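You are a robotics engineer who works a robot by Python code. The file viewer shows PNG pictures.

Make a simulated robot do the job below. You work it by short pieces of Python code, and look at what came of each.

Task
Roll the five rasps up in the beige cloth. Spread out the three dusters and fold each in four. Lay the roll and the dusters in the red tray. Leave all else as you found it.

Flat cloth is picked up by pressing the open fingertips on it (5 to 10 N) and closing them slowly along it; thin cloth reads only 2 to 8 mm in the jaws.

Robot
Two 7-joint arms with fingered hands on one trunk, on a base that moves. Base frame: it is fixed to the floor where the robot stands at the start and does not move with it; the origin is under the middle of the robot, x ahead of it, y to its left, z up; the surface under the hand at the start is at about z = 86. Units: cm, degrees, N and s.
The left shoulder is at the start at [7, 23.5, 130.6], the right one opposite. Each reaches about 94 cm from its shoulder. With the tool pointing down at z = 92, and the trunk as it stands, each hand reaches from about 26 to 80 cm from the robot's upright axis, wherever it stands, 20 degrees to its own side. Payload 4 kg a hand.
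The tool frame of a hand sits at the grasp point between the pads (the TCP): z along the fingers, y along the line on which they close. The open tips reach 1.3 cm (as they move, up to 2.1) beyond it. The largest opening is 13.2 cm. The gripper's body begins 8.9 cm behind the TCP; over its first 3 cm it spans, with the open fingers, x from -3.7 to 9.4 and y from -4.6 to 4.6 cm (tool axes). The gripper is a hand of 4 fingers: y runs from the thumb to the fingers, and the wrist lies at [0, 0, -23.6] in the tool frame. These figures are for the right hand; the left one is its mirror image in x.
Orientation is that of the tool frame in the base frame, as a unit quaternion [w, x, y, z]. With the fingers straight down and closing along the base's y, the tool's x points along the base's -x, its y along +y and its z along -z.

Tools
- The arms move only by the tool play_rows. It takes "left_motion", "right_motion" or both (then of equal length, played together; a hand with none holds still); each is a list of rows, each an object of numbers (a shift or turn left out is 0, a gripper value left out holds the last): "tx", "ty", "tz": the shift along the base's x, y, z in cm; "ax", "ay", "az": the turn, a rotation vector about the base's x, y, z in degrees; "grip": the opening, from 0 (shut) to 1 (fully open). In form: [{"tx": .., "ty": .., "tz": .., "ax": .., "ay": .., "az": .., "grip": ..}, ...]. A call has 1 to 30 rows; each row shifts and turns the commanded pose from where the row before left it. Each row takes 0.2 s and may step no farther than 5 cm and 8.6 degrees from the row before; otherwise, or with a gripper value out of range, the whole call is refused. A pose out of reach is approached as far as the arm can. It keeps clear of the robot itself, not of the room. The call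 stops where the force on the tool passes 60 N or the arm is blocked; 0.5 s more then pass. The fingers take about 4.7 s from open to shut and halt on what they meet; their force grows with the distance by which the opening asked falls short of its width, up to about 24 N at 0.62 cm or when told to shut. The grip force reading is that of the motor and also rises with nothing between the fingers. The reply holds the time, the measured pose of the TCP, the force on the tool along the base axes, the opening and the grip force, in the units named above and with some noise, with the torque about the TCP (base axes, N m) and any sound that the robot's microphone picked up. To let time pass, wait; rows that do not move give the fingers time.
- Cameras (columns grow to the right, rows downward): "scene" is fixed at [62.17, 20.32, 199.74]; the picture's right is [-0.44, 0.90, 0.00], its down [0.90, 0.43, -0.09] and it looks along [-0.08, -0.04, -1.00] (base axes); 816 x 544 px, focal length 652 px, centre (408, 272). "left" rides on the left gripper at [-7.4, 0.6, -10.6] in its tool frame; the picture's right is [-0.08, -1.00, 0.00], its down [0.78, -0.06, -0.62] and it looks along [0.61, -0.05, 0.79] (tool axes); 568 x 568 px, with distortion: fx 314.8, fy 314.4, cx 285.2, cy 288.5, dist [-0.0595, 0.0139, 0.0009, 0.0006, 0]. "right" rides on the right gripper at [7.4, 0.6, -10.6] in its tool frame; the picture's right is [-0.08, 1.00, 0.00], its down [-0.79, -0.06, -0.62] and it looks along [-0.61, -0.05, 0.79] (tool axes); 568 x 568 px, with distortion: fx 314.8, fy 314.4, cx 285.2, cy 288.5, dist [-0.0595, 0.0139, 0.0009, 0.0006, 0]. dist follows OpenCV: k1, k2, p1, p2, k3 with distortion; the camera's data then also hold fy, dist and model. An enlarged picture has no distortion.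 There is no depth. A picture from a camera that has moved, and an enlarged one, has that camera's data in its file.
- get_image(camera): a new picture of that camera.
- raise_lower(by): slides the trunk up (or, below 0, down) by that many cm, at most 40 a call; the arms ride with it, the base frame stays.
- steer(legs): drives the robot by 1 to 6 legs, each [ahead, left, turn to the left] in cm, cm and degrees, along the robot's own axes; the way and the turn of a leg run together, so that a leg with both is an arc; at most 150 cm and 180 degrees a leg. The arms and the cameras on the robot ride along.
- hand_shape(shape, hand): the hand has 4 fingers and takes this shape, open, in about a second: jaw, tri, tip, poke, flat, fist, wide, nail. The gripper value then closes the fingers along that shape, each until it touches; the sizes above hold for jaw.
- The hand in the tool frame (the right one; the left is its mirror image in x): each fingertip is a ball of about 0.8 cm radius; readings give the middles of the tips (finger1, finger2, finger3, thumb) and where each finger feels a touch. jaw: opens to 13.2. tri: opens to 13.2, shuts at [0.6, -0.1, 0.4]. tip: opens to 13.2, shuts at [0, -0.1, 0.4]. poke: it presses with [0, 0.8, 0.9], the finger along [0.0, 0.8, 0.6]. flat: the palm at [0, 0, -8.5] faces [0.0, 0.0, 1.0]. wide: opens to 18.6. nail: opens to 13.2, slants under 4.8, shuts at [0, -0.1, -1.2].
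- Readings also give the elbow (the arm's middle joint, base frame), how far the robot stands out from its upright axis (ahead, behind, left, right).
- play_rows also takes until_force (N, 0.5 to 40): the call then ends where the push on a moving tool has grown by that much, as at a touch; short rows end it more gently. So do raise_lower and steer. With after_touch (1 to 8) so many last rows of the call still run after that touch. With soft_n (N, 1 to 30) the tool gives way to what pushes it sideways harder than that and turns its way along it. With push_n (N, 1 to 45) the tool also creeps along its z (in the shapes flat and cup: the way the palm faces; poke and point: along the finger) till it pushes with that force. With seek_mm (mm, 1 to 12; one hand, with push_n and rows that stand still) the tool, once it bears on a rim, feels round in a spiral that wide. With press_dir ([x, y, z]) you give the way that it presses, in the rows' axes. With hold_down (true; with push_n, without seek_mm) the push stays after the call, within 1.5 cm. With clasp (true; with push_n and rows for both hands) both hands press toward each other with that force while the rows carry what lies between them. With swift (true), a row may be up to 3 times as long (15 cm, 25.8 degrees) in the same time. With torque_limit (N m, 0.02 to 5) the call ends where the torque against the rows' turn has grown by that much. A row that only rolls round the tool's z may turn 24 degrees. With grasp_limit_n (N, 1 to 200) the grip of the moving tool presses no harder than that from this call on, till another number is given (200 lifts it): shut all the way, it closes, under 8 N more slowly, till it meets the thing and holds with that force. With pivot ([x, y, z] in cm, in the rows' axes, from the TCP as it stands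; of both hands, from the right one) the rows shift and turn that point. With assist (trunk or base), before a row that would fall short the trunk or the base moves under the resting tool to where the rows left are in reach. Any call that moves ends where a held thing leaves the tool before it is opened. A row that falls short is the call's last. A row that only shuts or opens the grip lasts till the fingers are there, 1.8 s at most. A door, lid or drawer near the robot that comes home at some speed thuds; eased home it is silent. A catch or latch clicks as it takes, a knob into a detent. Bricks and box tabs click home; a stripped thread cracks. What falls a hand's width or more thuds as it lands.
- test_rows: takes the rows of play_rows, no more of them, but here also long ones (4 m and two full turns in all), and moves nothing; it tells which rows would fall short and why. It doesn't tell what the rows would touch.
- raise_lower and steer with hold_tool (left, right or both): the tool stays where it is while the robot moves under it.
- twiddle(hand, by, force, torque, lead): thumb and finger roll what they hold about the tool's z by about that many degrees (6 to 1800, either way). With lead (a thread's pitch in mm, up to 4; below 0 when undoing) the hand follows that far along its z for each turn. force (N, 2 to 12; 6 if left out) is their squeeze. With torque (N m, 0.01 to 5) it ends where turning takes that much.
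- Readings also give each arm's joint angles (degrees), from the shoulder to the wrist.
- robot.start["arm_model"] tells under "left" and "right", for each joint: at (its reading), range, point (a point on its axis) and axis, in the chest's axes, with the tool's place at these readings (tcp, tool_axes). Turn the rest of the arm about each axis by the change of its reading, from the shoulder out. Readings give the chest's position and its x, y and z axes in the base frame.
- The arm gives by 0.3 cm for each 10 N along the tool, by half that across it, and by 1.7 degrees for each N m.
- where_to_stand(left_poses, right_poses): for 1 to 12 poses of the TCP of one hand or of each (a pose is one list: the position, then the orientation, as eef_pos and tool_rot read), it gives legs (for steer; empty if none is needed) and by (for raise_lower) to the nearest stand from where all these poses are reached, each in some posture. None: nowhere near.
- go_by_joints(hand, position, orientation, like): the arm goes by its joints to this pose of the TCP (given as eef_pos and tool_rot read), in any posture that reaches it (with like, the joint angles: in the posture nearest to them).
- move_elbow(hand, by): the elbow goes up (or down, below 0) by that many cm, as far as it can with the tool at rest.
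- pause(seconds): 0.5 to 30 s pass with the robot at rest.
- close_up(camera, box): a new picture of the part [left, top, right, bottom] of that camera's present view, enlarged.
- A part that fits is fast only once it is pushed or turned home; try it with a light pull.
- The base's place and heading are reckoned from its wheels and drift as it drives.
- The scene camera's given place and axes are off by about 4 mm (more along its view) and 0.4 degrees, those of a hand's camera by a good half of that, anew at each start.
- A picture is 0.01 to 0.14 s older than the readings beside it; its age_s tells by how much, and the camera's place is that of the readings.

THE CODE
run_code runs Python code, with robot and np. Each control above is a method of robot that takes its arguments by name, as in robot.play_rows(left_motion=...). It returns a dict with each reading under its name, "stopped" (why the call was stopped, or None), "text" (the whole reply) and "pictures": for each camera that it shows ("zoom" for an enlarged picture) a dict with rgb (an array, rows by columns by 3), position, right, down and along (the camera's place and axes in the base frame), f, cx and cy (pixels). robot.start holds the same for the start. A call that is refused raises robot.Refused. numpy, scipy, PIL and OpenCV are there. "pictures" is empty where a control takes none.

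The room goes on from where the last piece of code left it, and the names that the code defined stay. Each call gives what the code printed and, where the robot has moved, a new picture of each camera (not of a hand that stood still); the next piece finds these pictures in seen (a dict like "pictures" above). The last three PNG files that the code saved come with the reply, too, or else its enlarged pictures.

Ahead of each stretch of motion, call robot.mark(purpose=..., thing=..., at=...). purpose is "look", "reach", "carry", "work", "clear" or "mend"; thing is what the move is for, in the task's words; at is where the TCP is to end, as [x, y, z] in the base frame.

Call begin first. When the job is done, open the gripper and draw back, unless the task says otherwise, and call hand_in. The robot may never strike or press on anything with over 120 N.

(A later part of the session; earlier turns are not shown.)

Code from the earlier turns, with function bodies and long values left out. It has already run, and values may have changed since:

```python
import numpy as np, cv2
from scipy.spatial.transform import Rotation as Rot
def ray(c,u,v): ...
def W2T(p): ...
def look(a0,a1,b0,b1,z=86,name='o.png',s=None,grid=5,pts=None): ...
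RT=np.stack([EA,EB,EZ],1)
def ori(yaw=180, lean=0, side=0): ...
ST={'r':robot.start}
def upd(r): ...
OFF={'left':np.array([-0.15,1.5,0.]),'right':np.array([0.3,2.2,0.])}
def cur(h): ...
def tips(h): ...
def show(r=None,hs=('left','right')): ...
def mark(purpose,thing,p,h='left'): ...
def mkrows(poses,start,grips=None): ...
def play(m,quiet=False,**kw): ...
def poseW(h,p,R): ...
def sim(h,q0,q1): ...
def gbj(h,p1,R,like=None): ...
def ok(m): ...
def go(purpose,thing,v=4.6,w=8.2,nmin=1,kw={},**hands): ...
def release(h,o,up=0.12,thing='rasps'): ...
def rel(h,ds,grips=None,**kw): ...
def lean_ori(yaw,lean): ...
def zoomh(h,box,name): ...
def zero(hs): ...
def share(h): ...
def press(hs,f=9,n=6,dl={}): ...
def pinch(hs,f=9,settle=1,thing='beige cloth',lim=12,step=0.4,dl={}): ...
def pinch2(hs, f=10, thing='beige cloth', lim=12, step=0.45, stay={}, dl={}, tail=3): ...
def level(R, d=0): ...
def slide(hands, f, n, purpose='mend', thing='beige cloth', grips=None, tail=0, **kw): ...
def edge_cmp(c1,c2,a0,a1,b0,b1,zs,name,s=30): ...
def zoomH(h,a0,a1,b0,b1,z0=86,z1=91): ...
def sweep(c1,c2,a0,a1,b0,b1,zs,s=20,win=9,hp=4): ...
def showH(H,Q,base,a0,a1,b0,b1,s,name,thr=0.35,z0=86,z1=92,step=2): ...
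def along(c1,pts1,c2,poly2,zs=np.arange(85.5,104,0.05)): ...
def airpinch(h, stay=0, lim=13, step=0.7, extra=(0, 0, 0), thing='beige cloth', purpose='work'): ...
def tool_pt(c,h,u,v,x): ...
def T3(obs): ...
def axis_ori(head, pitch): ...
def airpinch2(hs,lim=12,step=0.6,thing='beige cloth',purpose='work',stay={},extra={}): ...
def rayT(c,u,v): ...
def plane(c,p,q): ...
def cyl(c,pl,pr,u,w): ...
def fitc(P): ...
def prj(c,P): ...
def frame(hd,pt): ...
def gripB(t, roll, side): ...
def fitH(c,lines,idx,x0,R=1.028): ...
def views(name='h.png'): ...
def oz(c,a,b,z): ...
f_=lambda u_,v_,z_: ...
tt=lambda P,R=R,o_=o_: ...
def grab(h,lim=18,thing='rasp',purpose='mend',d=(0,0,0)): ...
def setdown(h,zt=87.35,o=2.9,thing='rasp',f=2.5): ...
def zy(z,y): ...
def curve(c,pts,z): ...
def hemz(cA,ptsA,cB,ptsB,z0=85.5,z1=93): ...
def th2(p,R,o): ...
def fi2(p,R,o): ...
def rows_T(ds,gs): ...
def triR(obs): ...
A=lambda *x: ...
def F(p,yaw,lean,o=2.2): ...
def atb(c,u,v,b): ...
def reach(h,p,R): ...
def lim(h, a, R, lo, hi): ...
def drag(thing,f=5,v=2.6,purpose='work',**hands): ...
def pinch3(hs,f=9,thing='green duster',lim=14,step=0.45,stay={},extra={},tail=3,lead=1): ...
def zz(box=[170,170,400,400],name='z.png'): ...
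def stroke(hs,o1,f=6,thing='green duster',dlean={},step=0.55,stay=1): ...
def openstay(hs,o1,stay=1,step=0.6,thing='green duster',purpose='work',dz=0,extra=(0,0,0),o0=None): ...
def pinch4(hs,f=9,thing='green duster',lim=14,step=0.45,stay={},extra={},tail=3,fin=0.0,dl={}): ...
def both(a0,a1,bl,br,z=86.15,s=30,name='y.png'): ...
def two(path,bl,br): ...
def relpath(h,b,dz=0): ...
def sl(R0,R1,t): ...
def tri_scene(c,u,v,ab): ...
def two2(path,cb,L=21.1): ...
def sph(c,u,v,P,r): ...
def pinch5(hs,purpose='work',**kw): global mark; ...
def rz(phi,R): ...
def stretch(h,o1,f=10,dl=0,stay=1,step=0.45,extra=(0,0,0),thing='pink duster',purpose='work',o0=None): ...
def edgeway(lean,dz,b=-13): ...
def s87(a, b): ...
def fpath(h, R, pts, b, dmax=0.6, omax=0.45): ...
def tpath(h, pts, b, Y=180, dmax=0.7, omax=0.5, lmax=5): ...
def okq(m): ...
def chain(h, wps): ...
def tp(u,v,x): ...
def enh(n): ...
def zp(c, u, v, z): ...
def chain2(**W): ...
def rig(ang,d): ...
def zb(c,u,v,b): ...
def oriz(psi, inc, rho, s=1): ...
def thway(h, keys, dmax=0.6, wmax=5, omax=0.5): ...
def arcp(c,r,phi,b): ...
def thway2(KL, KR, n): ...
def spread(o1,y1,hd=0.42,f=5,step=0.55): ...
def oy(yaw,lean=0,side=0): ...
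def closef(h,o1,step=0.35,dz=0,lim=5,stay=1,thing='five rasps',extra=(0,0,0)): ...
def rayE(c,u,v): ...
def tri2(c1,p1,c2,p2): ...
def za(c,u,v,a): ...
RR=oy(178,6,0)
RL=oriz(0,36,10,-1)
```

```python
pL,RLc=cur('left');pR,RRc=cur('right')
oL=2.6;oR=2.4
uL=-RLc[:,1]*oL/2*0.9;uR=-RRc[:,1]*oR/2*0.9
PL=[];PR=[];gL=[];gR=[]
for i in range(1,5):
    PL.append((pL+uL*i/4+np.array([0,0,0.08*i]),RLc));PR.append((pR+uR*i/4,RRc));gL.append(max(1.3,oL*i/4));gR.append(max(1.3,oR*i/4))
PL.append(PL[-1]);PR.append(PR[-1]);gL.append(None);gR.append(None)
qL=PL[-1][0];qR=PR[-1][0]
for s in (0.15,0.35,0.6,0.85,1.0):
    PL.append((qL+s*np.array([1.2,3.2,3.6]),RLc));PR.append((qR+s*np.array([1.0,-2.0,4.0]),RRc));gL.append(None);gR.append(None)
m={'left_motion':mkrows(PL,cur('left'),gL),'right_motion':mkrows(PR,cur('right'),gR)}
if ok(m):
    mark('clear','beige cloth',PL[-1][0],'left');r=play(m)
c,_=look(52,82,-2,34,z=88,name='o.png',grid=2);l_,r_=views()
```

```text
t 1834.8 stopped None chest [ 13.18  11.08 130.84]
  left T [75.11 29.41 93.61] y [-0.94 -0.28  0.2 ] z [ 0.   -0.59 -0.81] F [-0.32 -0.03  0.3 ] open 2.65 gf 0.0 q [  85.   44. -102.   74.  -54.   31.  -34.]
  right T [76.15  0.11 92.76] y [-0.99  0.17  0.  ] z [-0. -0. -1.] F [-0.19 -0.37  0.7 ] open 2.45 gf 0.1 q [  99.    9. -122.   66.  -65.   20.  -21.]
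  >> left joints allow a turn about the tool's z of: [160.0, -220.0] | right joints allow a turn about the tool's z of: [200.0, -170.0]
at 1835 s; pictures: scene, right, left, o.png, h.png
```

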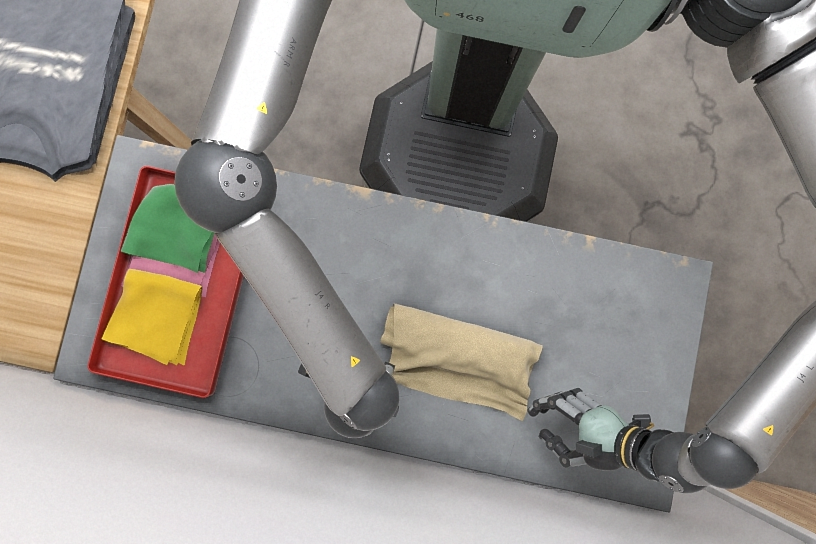

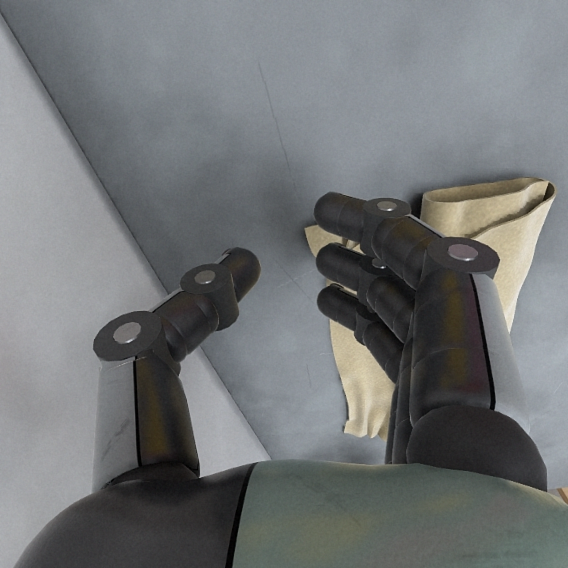

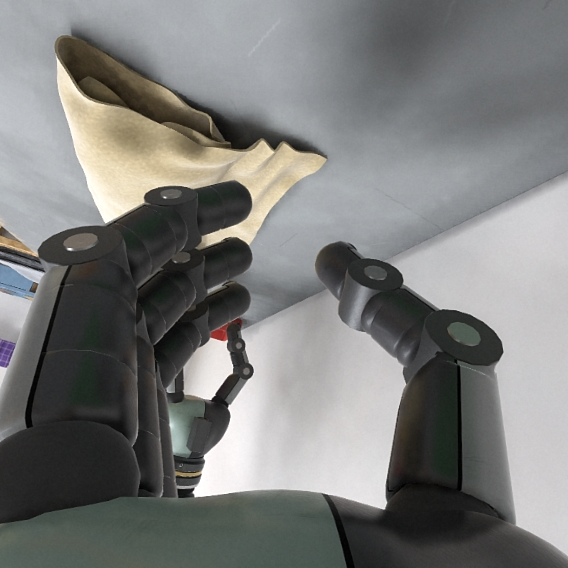

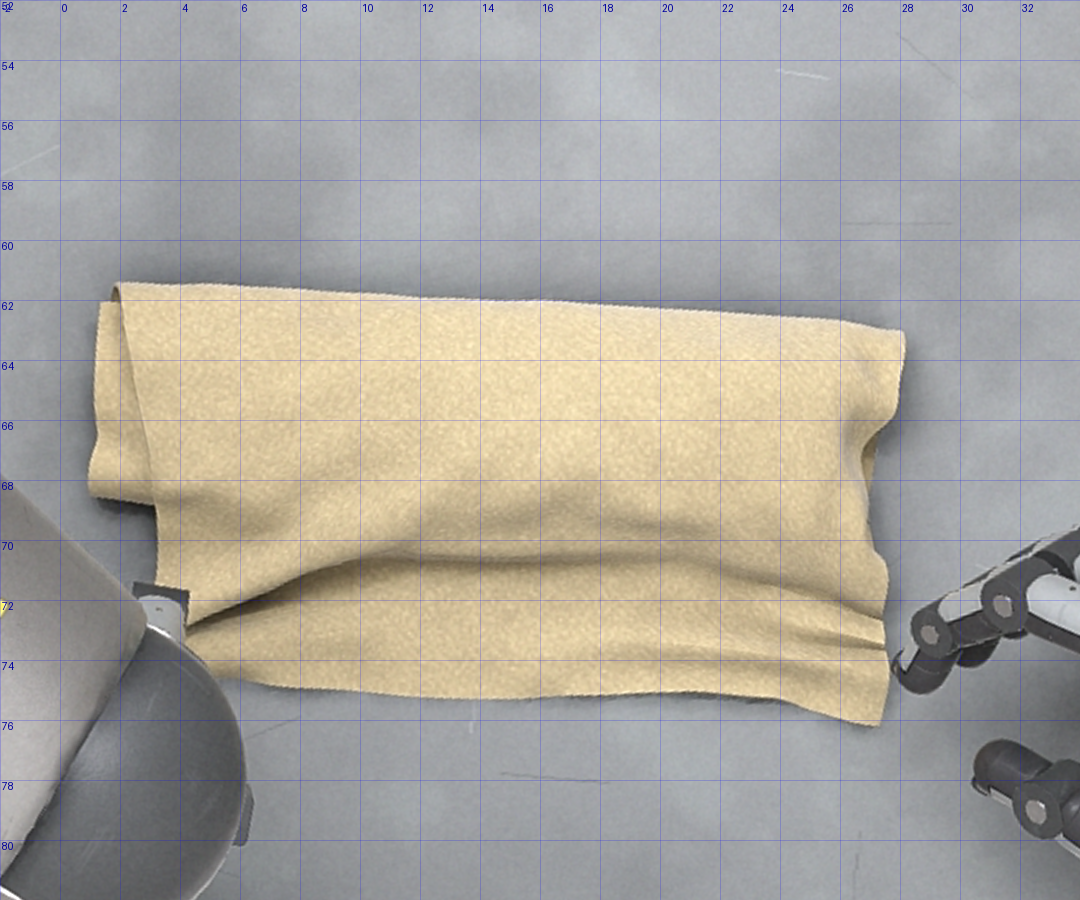

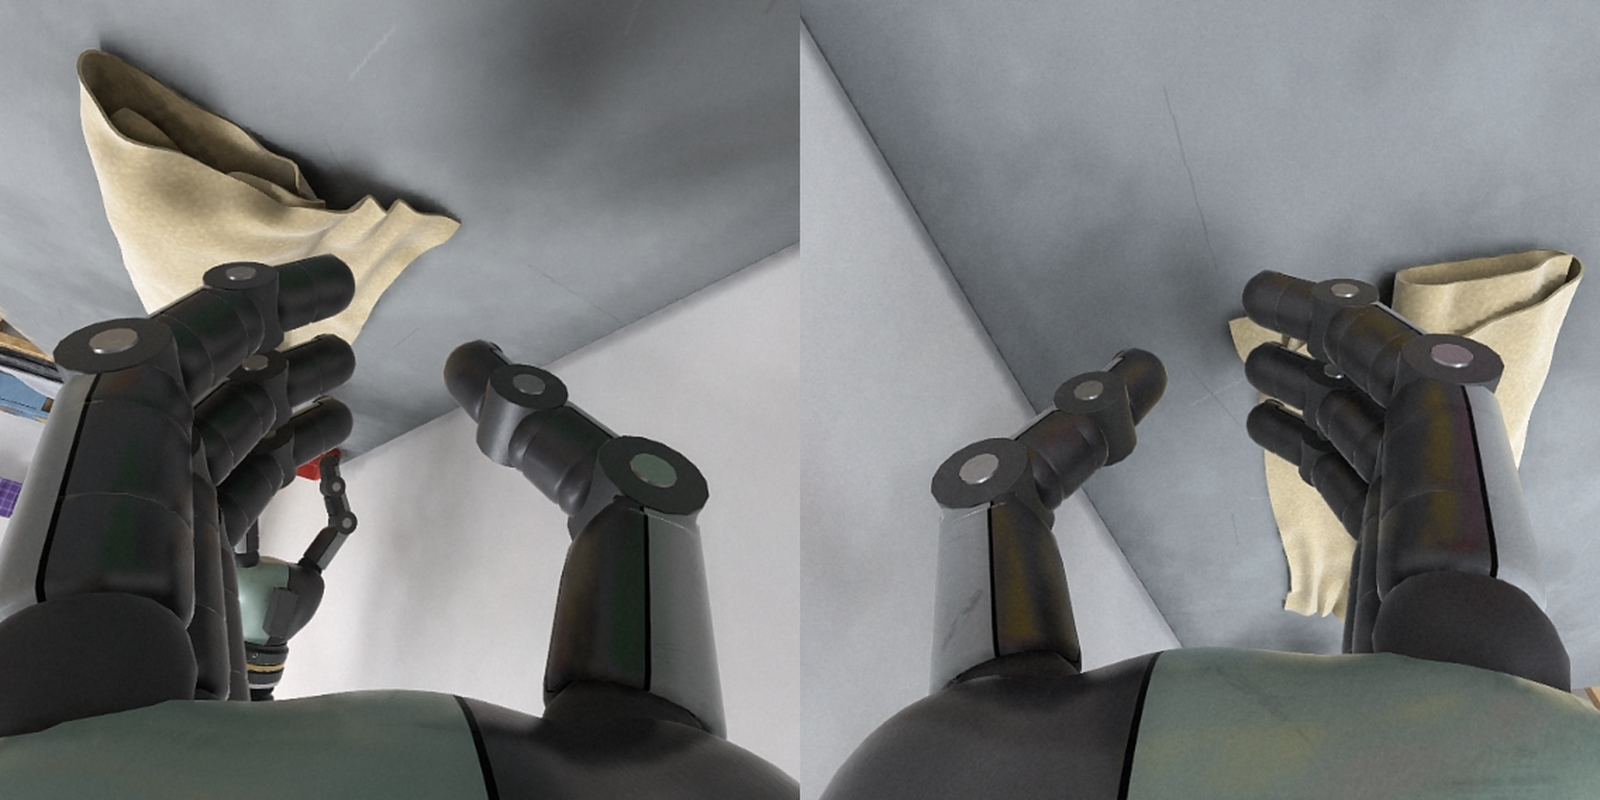

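```python
RLp=oriz(12,42,45,-1);RRp=oriz(15,42,45,1)
oL=3.0;oR=3.2
tL=np.array([67.0,32.0,89.6]);tR=np.array([65.2,-3.8,89.0])
WL=[((72.5,32,93.5),oriz(5,39,32,-1),oL),(th2(tL,RLp,oL),RLp,oL)]
WR=[((71,-3.0,93.8),oriz(8,20,20,1),oR),(th2(tR,RRp,oR),RRp,oR)]
print(WL[-1][0],WR[-1][0])
r=go('reach','roll',v=2.5,w=7,left=WL,right=WR)
print(tips('left'));print(tips('right'))
c,_=look(52,82,-8,36,z=88,name='o.png',grid=2);l_,r_=views()
```

```text
[65.52 30.64 91.06] [63.74 -2.3  90.5 ]
t 1838.2 stopped None chest [ 13.02  10.94 131.01]
  left T [65.49 30.52 91.04] y [-0.58 -0.66  0.47] z [ 0.13 -0.65 -0.75] F [-0.46  0.21  0.4 ] open 3.04 gf 0.0 q [ 68.  64. -90. 100. -42.  17.   2.]
  right T [63.68 -2.26 90.58] y [-0.54  0.69  0.47] z [ 0.18  0.65 -0.74] F [-0.16 -0.68  0.8 ] open 3.2 gf 0.0 q [  76.   58. -104.  110.  -30.    4.   17.]
  >> left joints allow a turn about the tool's z of: [180.0, -170.0] | right joints allow a turn about the tool's z of: [160.0, -200.0]
[[62.38 29.47 90.7 ]
 [64.26 28.75 91.67]
 [66.11 27.85 92.79]
 [67.03 31.89 89.58]]
[[60.52 -0.87 90.29]
 [62.45 -0.32 91.3 ]
 [64.38  0.46 92.5 ]
 [65.03 -3.84 89.23]]
at 1838 s; pictures: scene, right, left, o.png, h.png
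```

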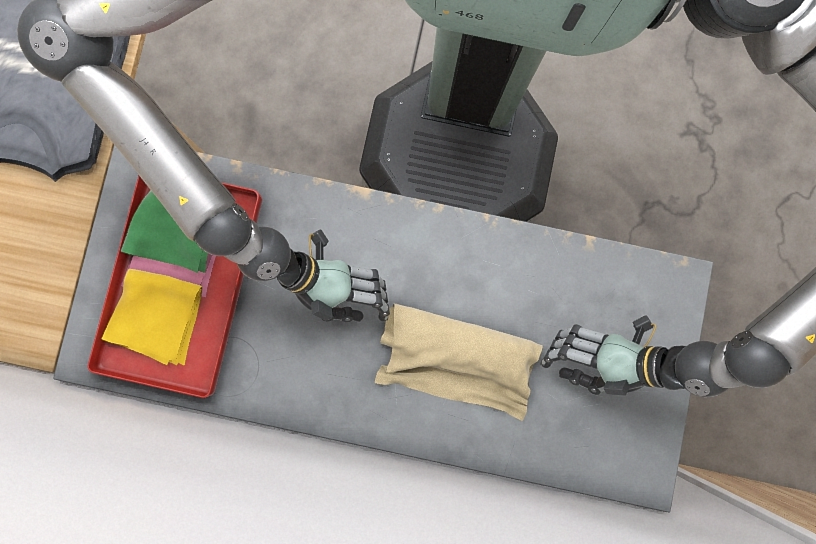

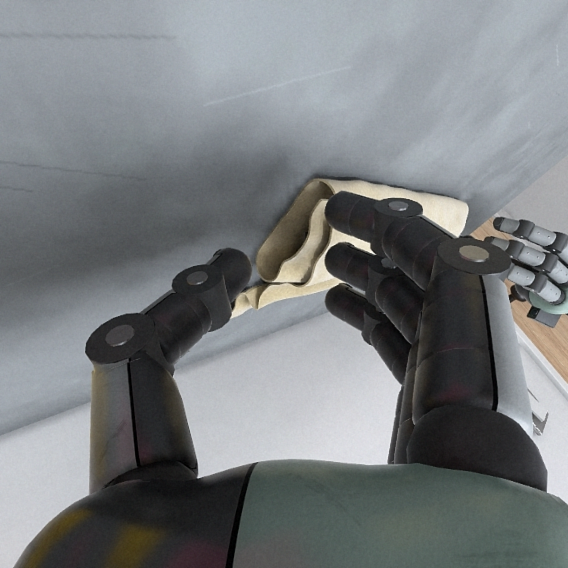

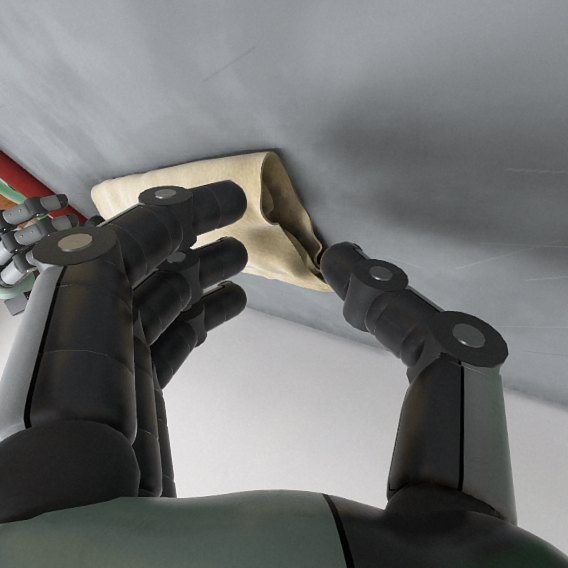

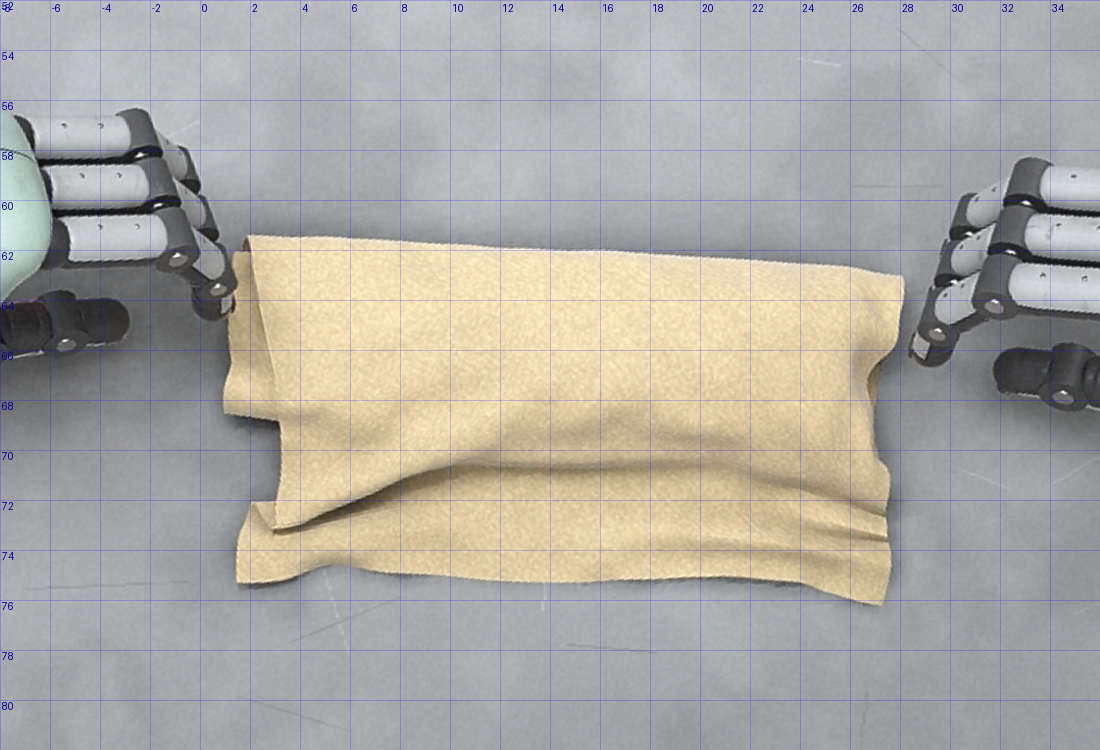

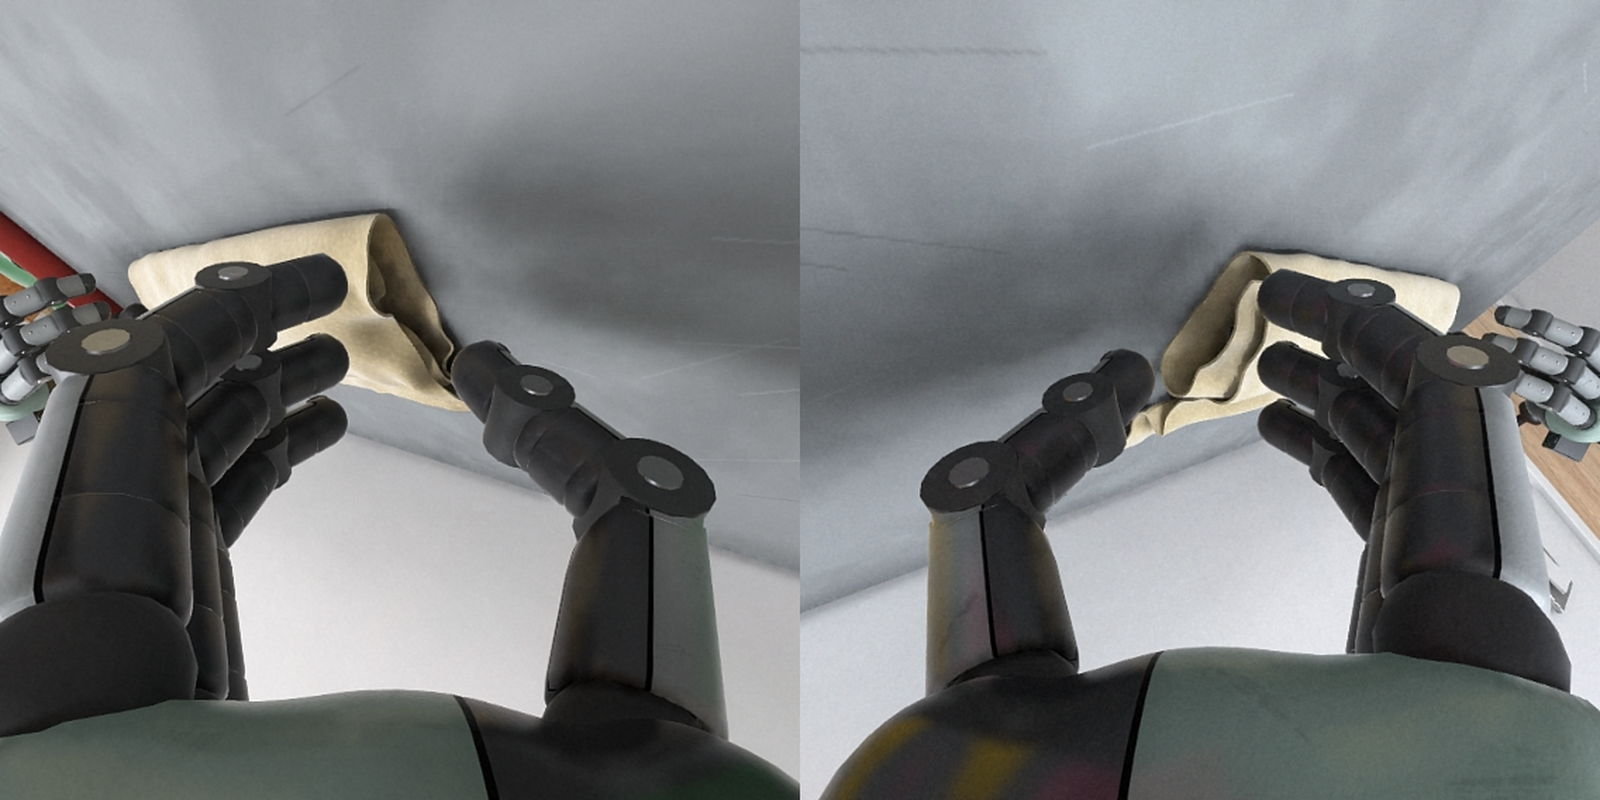

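```python
cR=zoomh('right',[225,165,365,305],'zr.png');enh('zr.png')
cL=zoomh('left',[210,140,360,290],'zl.png');enh('zl.png')
cS,_=look(58,78,20,34,z=88,name='o.png',grid=1)
```

```text
at 1838 s; pictures: zr.png, zl.png, o.png
```

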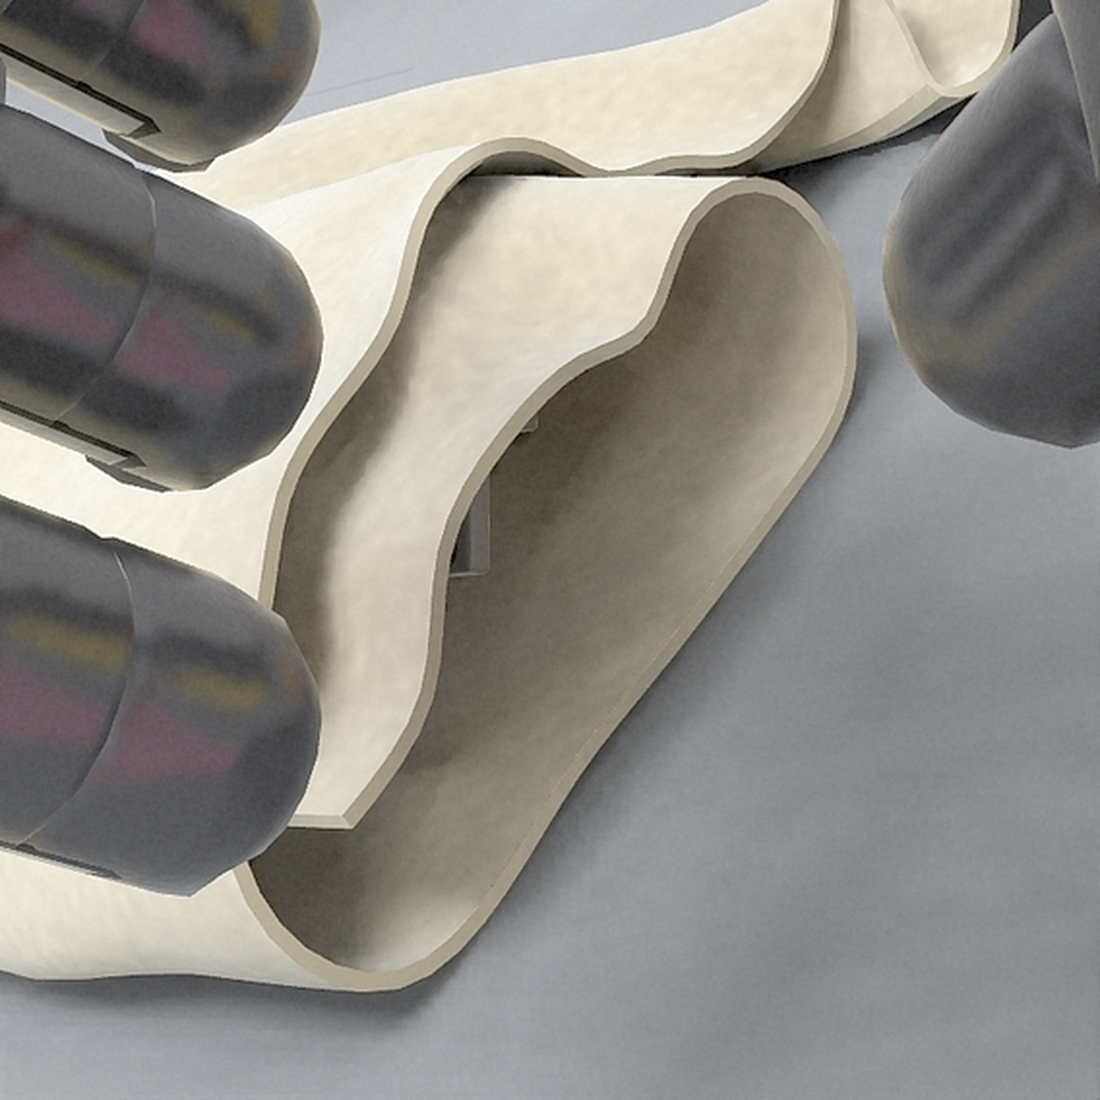

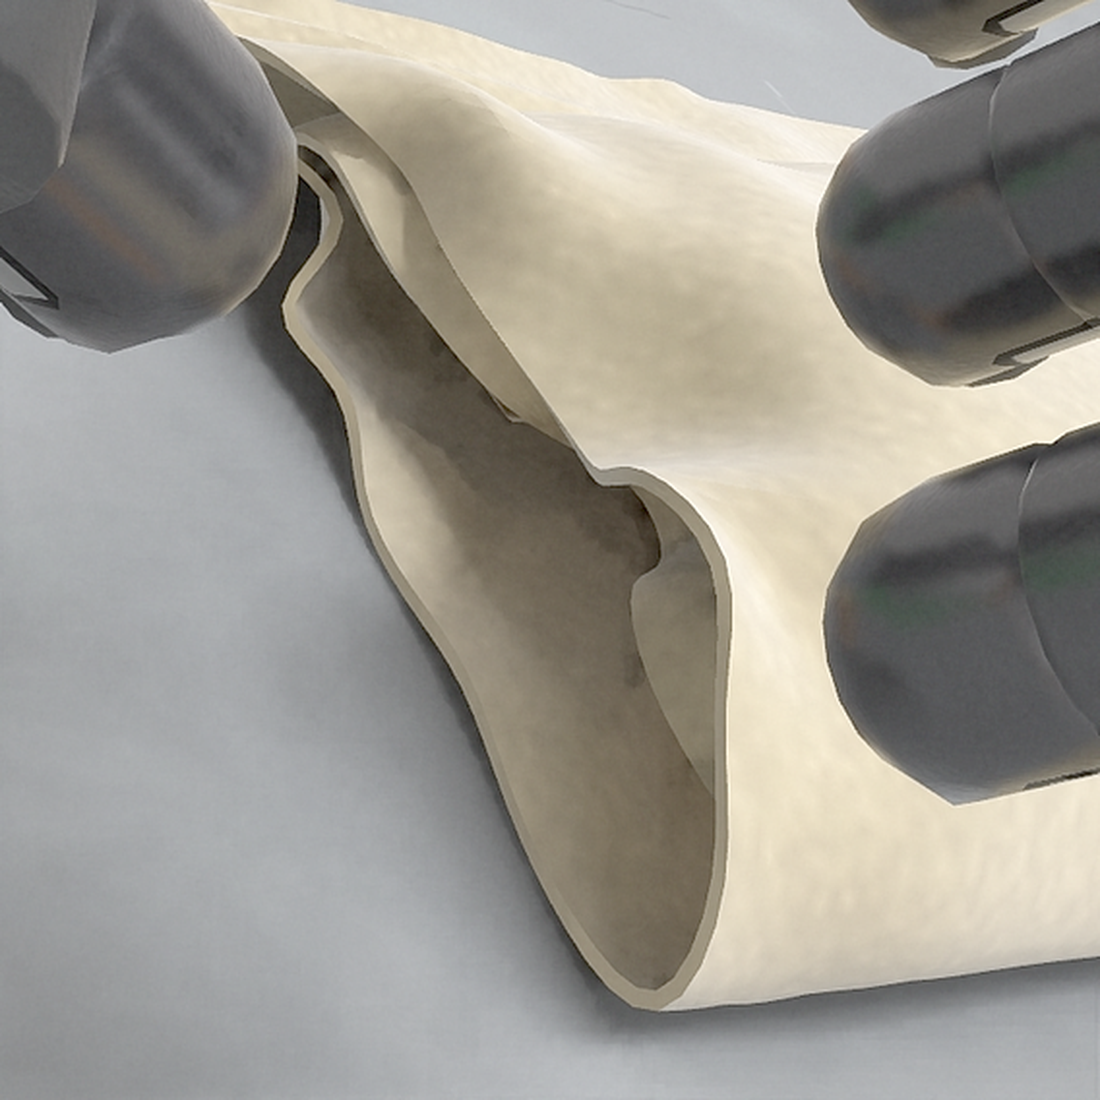

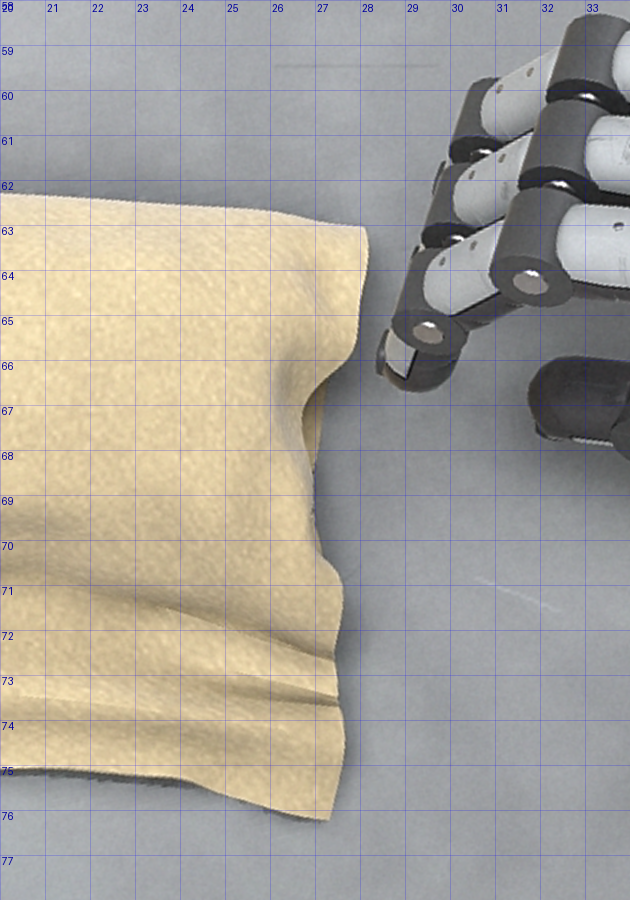

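```python
print('right inner edge');
for u,v,b in [(350,822,1.4),(430,700,1.25),(445,545,1.15),(520,410,1.2),(645,335,1.3),(690,225,1.1),(750,183,1.0),(850,330,0.9)]: print(zb(cR,u,v,b))
print('right outer edge')
for u,v,b in [(240,860,2.1),(268,600,2.4),(295,465,2.6),(385,330,2.9),(440,190,3.1),(520,145,3.2)]: print(zb(cR,u,v,b))
print('right bottom');
for u,v in [(400,982),(490,905),(620,725),(780,510)]: print(zp(cR,u,v,86.2),zp(cR,u,v,86.5))
print('tips');
for u,v in [(488,572),(535,428)]: print(zp(cR,u,v,86.4),zp(cR,u,v,86.8),zp(cR,u,v,87.2))
print('left outer edge')
for u,v,b in [(718,880,27.9),(725,590,27.7),(680,495,27.5),(598,475,27.2),(500,330,26.6),(410,185,26.7),(330,95,26.9)]: print(zb(cL,u,v,b))
print('left inner edge')
for u,v in [(710,790),(635,590),(660,555),(515,420),(400,285),(335,175)]: print(zb(cL,u,v,26.8),zb(cL,u,v,26.2),zb(cL,u,v,25.6))
print('left bottom')
for u,v in [(650,1000),(530,865),(460,690),(365,520),(288,315)]: print(zp(cL,u,v,86.2),zp(cL,u,v,86.6),zp(cL,u,v,87))
print(W2T(cL['position']),W2T(cR['position']))
```

```text
right inner edge
[62.51  1.4  87.66]
[63.43  1.25 87.81]
[64.17  1.15 88.48]
[65.39  1.2  88.64]
[66.86  1.3  88.14]
[67.68  1.1  88.52]
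[68.39  1.   88.38]
[68.37  0.9  86.91]
right outer edge
[62.12  2.1  87.74]
[63.61  2.4  88.62]
[64.55  2.6  89.04]
[66.12  2.9  89.07]
[67.51  3.1  89.42]
[68.6   3.2  89.12]
right bottom
[62.5  2.1 86.2] [62.2  1.6 86.5]
[63.1  1.7 86.2] [62.9  1.3 86.5]
[64.8  1.6 86.2] [64.5  1.1 86.5]
[67.1  1.4 86.2] [66.7  0.9 86.5]
tips
[66.4  4.1 86.4] [65.9  3.4 86.8] [65.4  2.7 87.2]
[68.4  5.  86.4] [67.9  4.2 86.8] [67.3  3.5 87.2]
left outer edge
[63.07 27.9  87.19]
[64.36 27.7  88.42]
[65.18 27.5  88.47]
[66.02 27.2  87.85]
[67.98 26.6  87.57]
[69.55 26.7  87.79]
[70.73 26.9  87.82]
left inner edge
[64.01 26.8  86.78] [64.3  26.2  86.37] [64.58 25.6  85.96]
[65.44 26.8  87.26] [65.79 26.2  86.87] [66.15 25.6  86.48]
[65.44 26.8  87.62] [65.8  26.2  87.24] [66.15 25.6  86.87]
[67.21 26.8  87.3 ] [67.64 26.2  86.91] [68.07 25.6  86.52]
[68.96 26.8  87.18] [69.48 26.2  86.78] [69.99 25.6  86.39]
[70.27 26.8  87.31] [70.84 26.2  86.92] [71.42 25.6  86.53]
left bottom
[62.9 27.9 86.2] [62.7 28.4 86.6] [62.5 28.9 87. ]
[64.  28.2 86.2] [63.8 28.7 86.6] [63.5 29.2 87. ]
[65.5 27.8 86.2] [65.2 28.3 86.6] [64.9 28.8 87. ]
[67.2 27.6 86.2] [66.8 28.2 86.6] [66.4 28.7 87. ]
[69.7 27.  86.2] [69.2 27.5 86.6] [68.7 28.1 87. ]
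[57.82 39.76 95.68] [ 55.42 -11.14  95.2 ]
at 1838 s; pictures: none, as the robot has not moved
```

```python
def toolpt(h,c,u,v,x):
    p,R=cur(h);o,d=ray(c,u,v);o=W2T(o);d=RT.T@d;ot=R.T@(o-p);dt=R.T@d;return (ot+dt*(x-ot[0])/dt[0]).round(2)
l_,r_=views()
print('thumb tip',toolpt('right',r_,232,268,0),'j1',toolpt('right',r_,195,279,1.0),'j2',toolpt('right',r_,120,337,1.15))
print('f1 tip',toolpt('right',r_,342,211,2.3),'j1',toolpt('right',r_,399,205,3.2),'j2',toolpt('right',r_,476,252,3.35))
print(np.array(ST['r']['right_fingertips']))
# reach tests for the set-down
for side in (0,-20,-35,-45):
  for lean in (10,25):
    R=ori(0,lean,side)
    print('L',side,lean,chain('left',[((66,25,97),ori(270,0,-20)),((56,0,99),ori(315,lean,side-5)),((52.5,-36,101),R),((52.5,-29,91),R)])[:230].replace('\n',' '))
print('R',chain('right',[((65,4,97),ori(90,0,20)),((73,-15,100),ori(135,8,5)),((76,-36,102),ori(180,5,0)),((76,-29,91),ori(180,5,0))])[:300])
```

```text
thumb tip [-0.   -2.36  0.49] j1 [ 1.   -3.26 -1.57] j2 [ 1.15 -4.8  -4.45]
f1 tip [2.3  2.24 0.42] j1 [ 3.2   3.74 -1.36] j2 [ 3.35  4.6  -4.51]
[[ 2.29  2.53  0.55]
 [ 0.05  2.35  0.5 ]
 [-2.35  2.42  0.46]
 [ 0.03 -2.47  0.22]]
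L 0 10 left hand would fall short: row 3, 4 (row 3: the arm would meet the other arm; short by 29.4 cm and 37.0 degrees; no clear posture reaches the last pose from here; it does with the base 0.0 cm ahead and -20.0 to the left and the t
L 0 25 left hand would fall short: row 3, 4 (row 3: the arm would meet the other arm; short by 28.3 cm and 34.0 degrees; no clear posture reaches the last pose from here; it does with the base 0.0 cm ahead and -20.0 to the left; with ass
L -20 10 left hand would fall short: row 3, 4 (row 3: the arm would meet the other arm; short by 27.4 cm and 34.0 degrees; no clear posture reaches the last pose from here; it does with the base 0.0 cm ahead and -10.0 to the left; it does 
L -20 25 left hand would fall short: row 3, 4 (row 3: the arm would meet the other arm; short by 26.2 cm and 32.0 degrees; no clear posture reaches the last pose from here; it does with the base 0.0 cm ahead and -10.0 to the left; it does 
L -35 10 left hand would fall short: row 3, 4 (row 3: the arm would meet the other arm; short by 26.3 cm and 33.0 degrees; no clear posture reaches the last pose from here; it does with the base 0.0 cm ahead and -10.0 to the left; it does 
L -35 25 left hand would fall short: row 3, 4 (row 3: the arm would meet the other arm; short by 25.2 cm and 31.0 degrees; no clear posture reaches the last pose from here; it does with the base 0.0 cm ahead and -10.0 to the left; it does 
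L -45 10 left hand would fall short: row 3, 4 (row 3: the arm would meet the other arm; short by 25.6 cm and 32.0 degrees; another posture of the arm reaches the last pose; with assist the robot looks for a place from which the rows are in
L -45 25 left hand would fall short: row 3, 4 (row 3: the arm would meet the other arm; short by 24.5 cm and 30.0 degrees; another posture of the arm reaches the last pose; with assist the robot looks for a place from which the rows are in
R every row is in reach
right fingertips at the last pose, as now bent (base frame): [[78.3, -11.3, 90.6], [77.8, -9.0, 90.6], [77.2, -6.8, 90.6], [82.5, -7.9, 91.2]]
at 1838 s; pictures: scene, h.png
```

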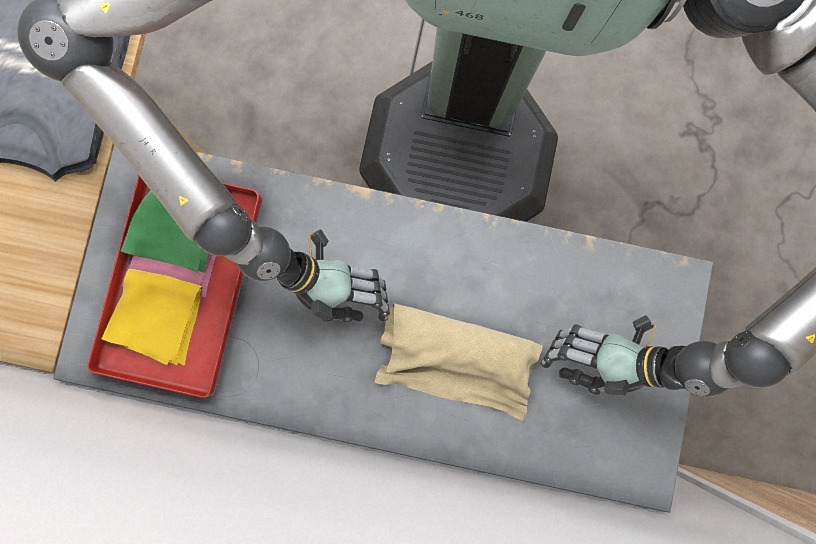

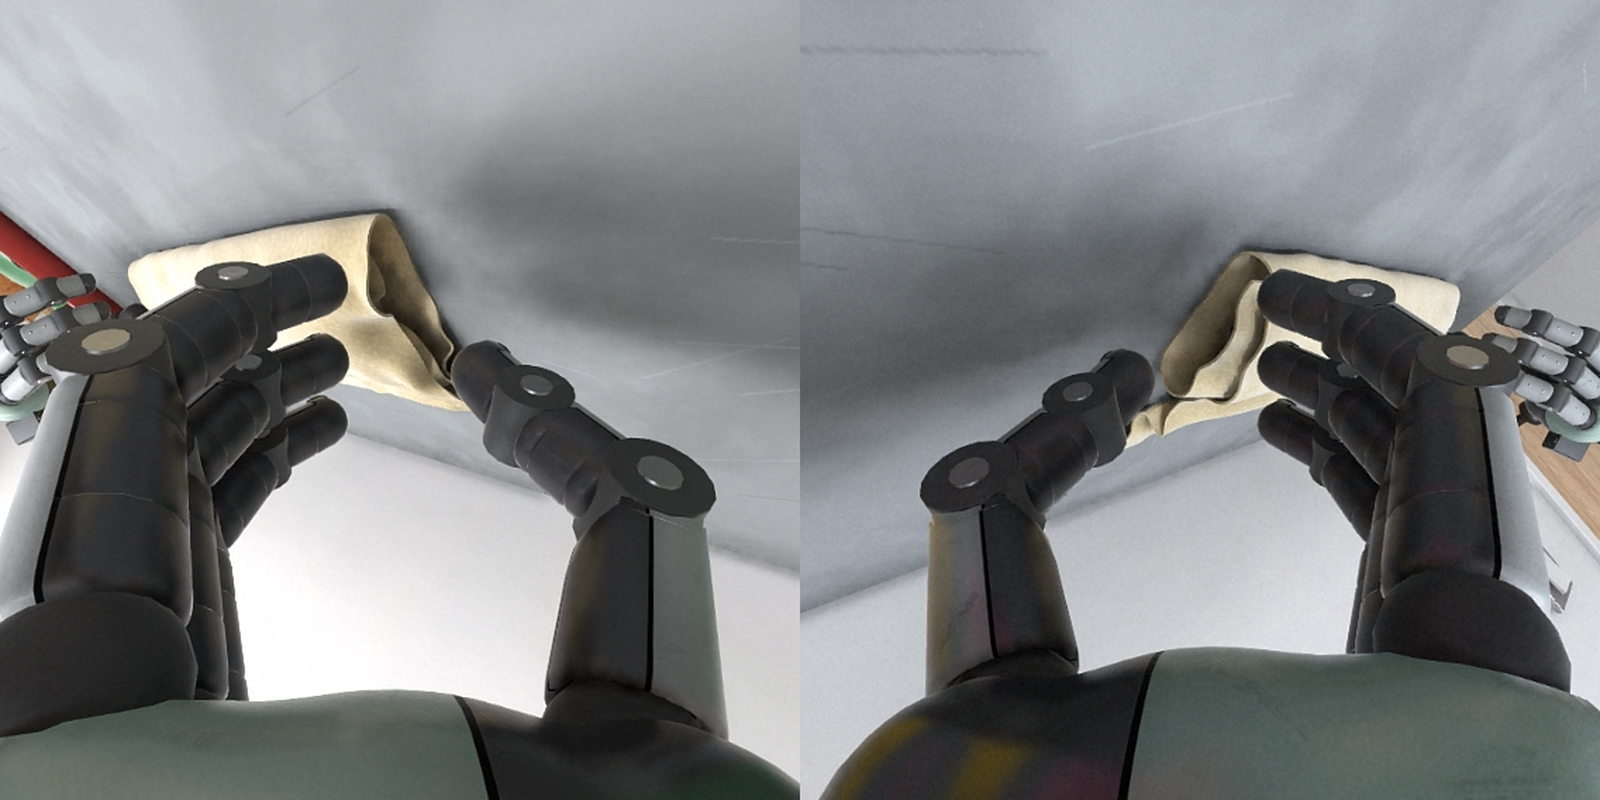

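```python
def chain2(WL,WR):
    m={}
    for h,wps in (('left',WL),('right',WR)):
        m[h+'_motion']=mkrows(wps,cur(h))
    return robot.test_rows(**m)['text']
def ends(c,th,zl,zr,d=21.3):
    # c: centre (a,b); th: turn from the present lie (0: handle end at +b; 90: handle end near)
    u=np.array([-np.sin(np.radians(th)),np.cos(np.radians(th))]);c=np.array(c,float)
    return np.r_[c+u*d/2,zl],np.r_[c-u*d/2,zr]
def Rz(t): return Rot.from_euler('z',t,degrees=True).as_matrix()
for side,lean in ((-25,20),(-40,20),(-50,15),(-45,0),(-55,25)):
    WL=[];WR=[]
    for c,th,zl,zr,f in (((65.5,14),0,96,96,0),((64,2),25,97,98,0.3),((63,-12),55,99,100,0.6),((64,-24),80,101,102,0.9),((64,-34),90,101,102,1),((64,-29),90,91,90,1)):
        pl,pr=ends(c,th,zl,zr)
        RLx=Rot.from_rotvec(np.radians([side*f,0,0])).as_matrix()@Rz(th)@oriz(0,25+(lean-25)*f,90,-1)
        RRx=Rz(th)@oriz(0,25*(1-f),90,1) if f<1 else Rz(th)@oriz(0,0.01,90,1)
        WL.append((pl,RLx));WR.append((pr,RRx))
    print(side,lean,'|',chain2(WL,WR)[:420].replace('\n',' '));print()
```

```text
-25 20 | left hand would fall short: row 5, 6 (row 5: the arm would meet the robot's body; short by 11.9 cm and 10.0 degrees; no clear posture reaches the last pose from here; it does with the base 0.0 cm ahead and -10.0 to the left; it does with the tool turned by [-13.0, -5.0, -5.0] degrees about the base axes; with assist the robot looks for a place from which the rows are in reach) left fingertips at the last pose, as now

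-40 20 | left hand would fall short: row 5, 6 (row 5: the arm would meet the robot's body; short by 4.0 cm and 4.0 degrees; another posture of the arm reaches the last pose; with assist the robot looks for a place from which the rows are in reach) left fingertips at the last pose, as now bent (base frame): [[60.3, -15.3, 92.7], [59.8, -13.6, 91.2], [59.5, -11.9, 89.8], [55.7, -15.6, 90.1]] right fingertips at the last pose, a

-50 15 | every row is in reach left fingertips at the last pose, as now bent (base frame): [[60.3, -15.1, 92.8], [59.8, -13.7, 91.1], [59.6, -12.3, 89.3], [55.6, -15.7, 90.3]] right fingertips at the last pose, as now bent (base frame): [[76.9, -11.6, 89.8], [76.4, -9.3, 89.8], [75.8, -7.1, 89.8], [81.2, -8.2, 90.0]]

Traceback (most recent call last):
  File "code721", line 18, in <module>
    print(side,lean,'|',chain2(WL,WR)[:420].replace('\n',' '));print()
                        ~~~~~~^^^^^^^
  File "code721", line 4, in chain2
    m[h+'_motion']=mkrows(wps,cur(h))
                   ~~~~~~^^^^^^^^^^^^
  File "code9", line 36, in mkrows
    d=RT@(np.array(p)-p0);a=RT@np.degrees(Rot.from_matrix(R@R0.T).as_rotvec())
                                          ~~~~~~~~~~~~~~~^^^^^^^^
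ValueError: Non-positive determinant (left-handed or null coordinate frame) in rotation matrix 0: [[ 0.  -0.   0. ]
 [-0.   0.5  0.5]
 [ 0.   0.5  0.5]].
at 1838 s; pictures: scene
```

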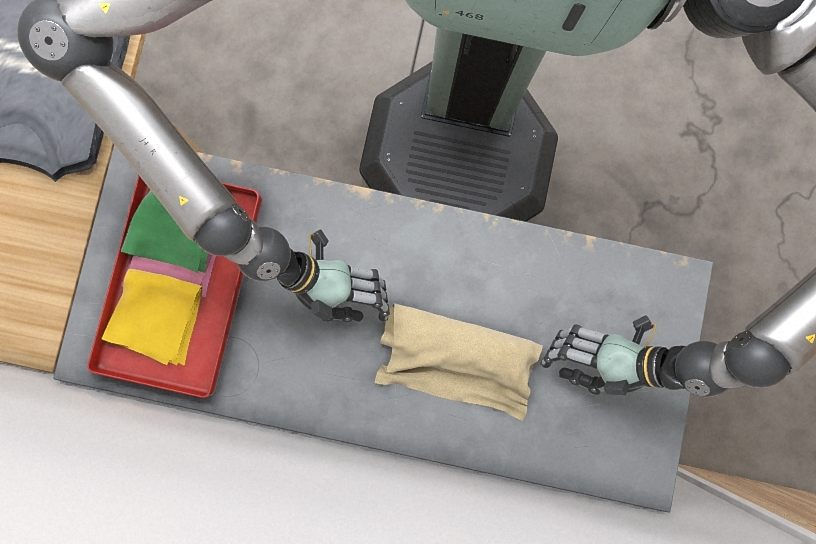

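```python
r=ST['r'];print([k for k in r.keys()]);print({k:r[k] for k in r if 'chest' in k or 'base' in k},OFF)
c0,raw0=look(52,76,-14,42,z=91,name='o0.png',grid=2)
mark('reach','roll',cur('left')[0],'left')
r=upd(robot.steer(legs=[[0,-18,0]],hold_tool='both'));show(r)
c1,raw1=look(52,76,-14,42,z=91,name='o.png',grid=2)
print(tips('left'));print(tips('right'))
```

```text
['stopped', 'text', 'time_s', 'left_eef_pos', 'left_tool_rot', 'left_force', 'left_wrist_torque', 'left_opening', 'left_grasp_force', 'left_shape', 'left_fingertips', 'left_joint angles', 'left_elbow', 'right_eef_pos', 'right_tool_rot', 'right_force', 'right_wrist_torque', 'right_opening', 'right_grasp_force', 'right_shape', 'right_fingertips', 'right_joint angles', 'right_elbow', "left joints allow a turn about the tool's z of", "right joints allow a turn about the tool's z of", 'trunk travel left (down, up)', 'robot x, y, heading', 'stands out', 'chest position', 'chest axes', 'pictures']
{'chest position': [10.08, 13.69, 131.01], 'chest axes': [[0.9709, 0.2396, -0.0032], [-0.2396, 0.9709, -0.0003], [0.0031, 0.001, 1.0]]} {'left': array([-0.7 ,  1.45,  0.  ]), 'right': array([-0.2 ,  1.9 ,  0.35])}
t 1842.3 stopped None chest [ 13.03  -6.76 130.85]
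  left T [65.39 30.76 90.98] y [-0.58 -0.66  0.47] z [ 0.13 -0.65 -0.74] F [-0.39 -0.32  0.1 ] open 3.04 gf 0.1 q [ 74.  71. -96.  79. -52.  38. -20.]
  right T [63.59 -1.96 90.49] y [-0.54  0.69  0.48] z [ 0.18  0.65 -0.74] F [ 0.01 -1.24  0.9 ] open 3.2 gf 0.0 q [  75.   33. -101.  105.  -31.  -11.   31.]
[[62.27 29.72 90.64]
 [64.15 28.99 91.62]
 [66.01 28.09 92.73]
 [66.92 32.13 89.51]]
[[60.44 -0.57 90.21]
 [62.37 -0.02 91.22]
 [64.3   0.76 92.42]
 [64.94 -3.54 89.13]]
at 1842 s; pictures: scene, o0.png, o.png
```

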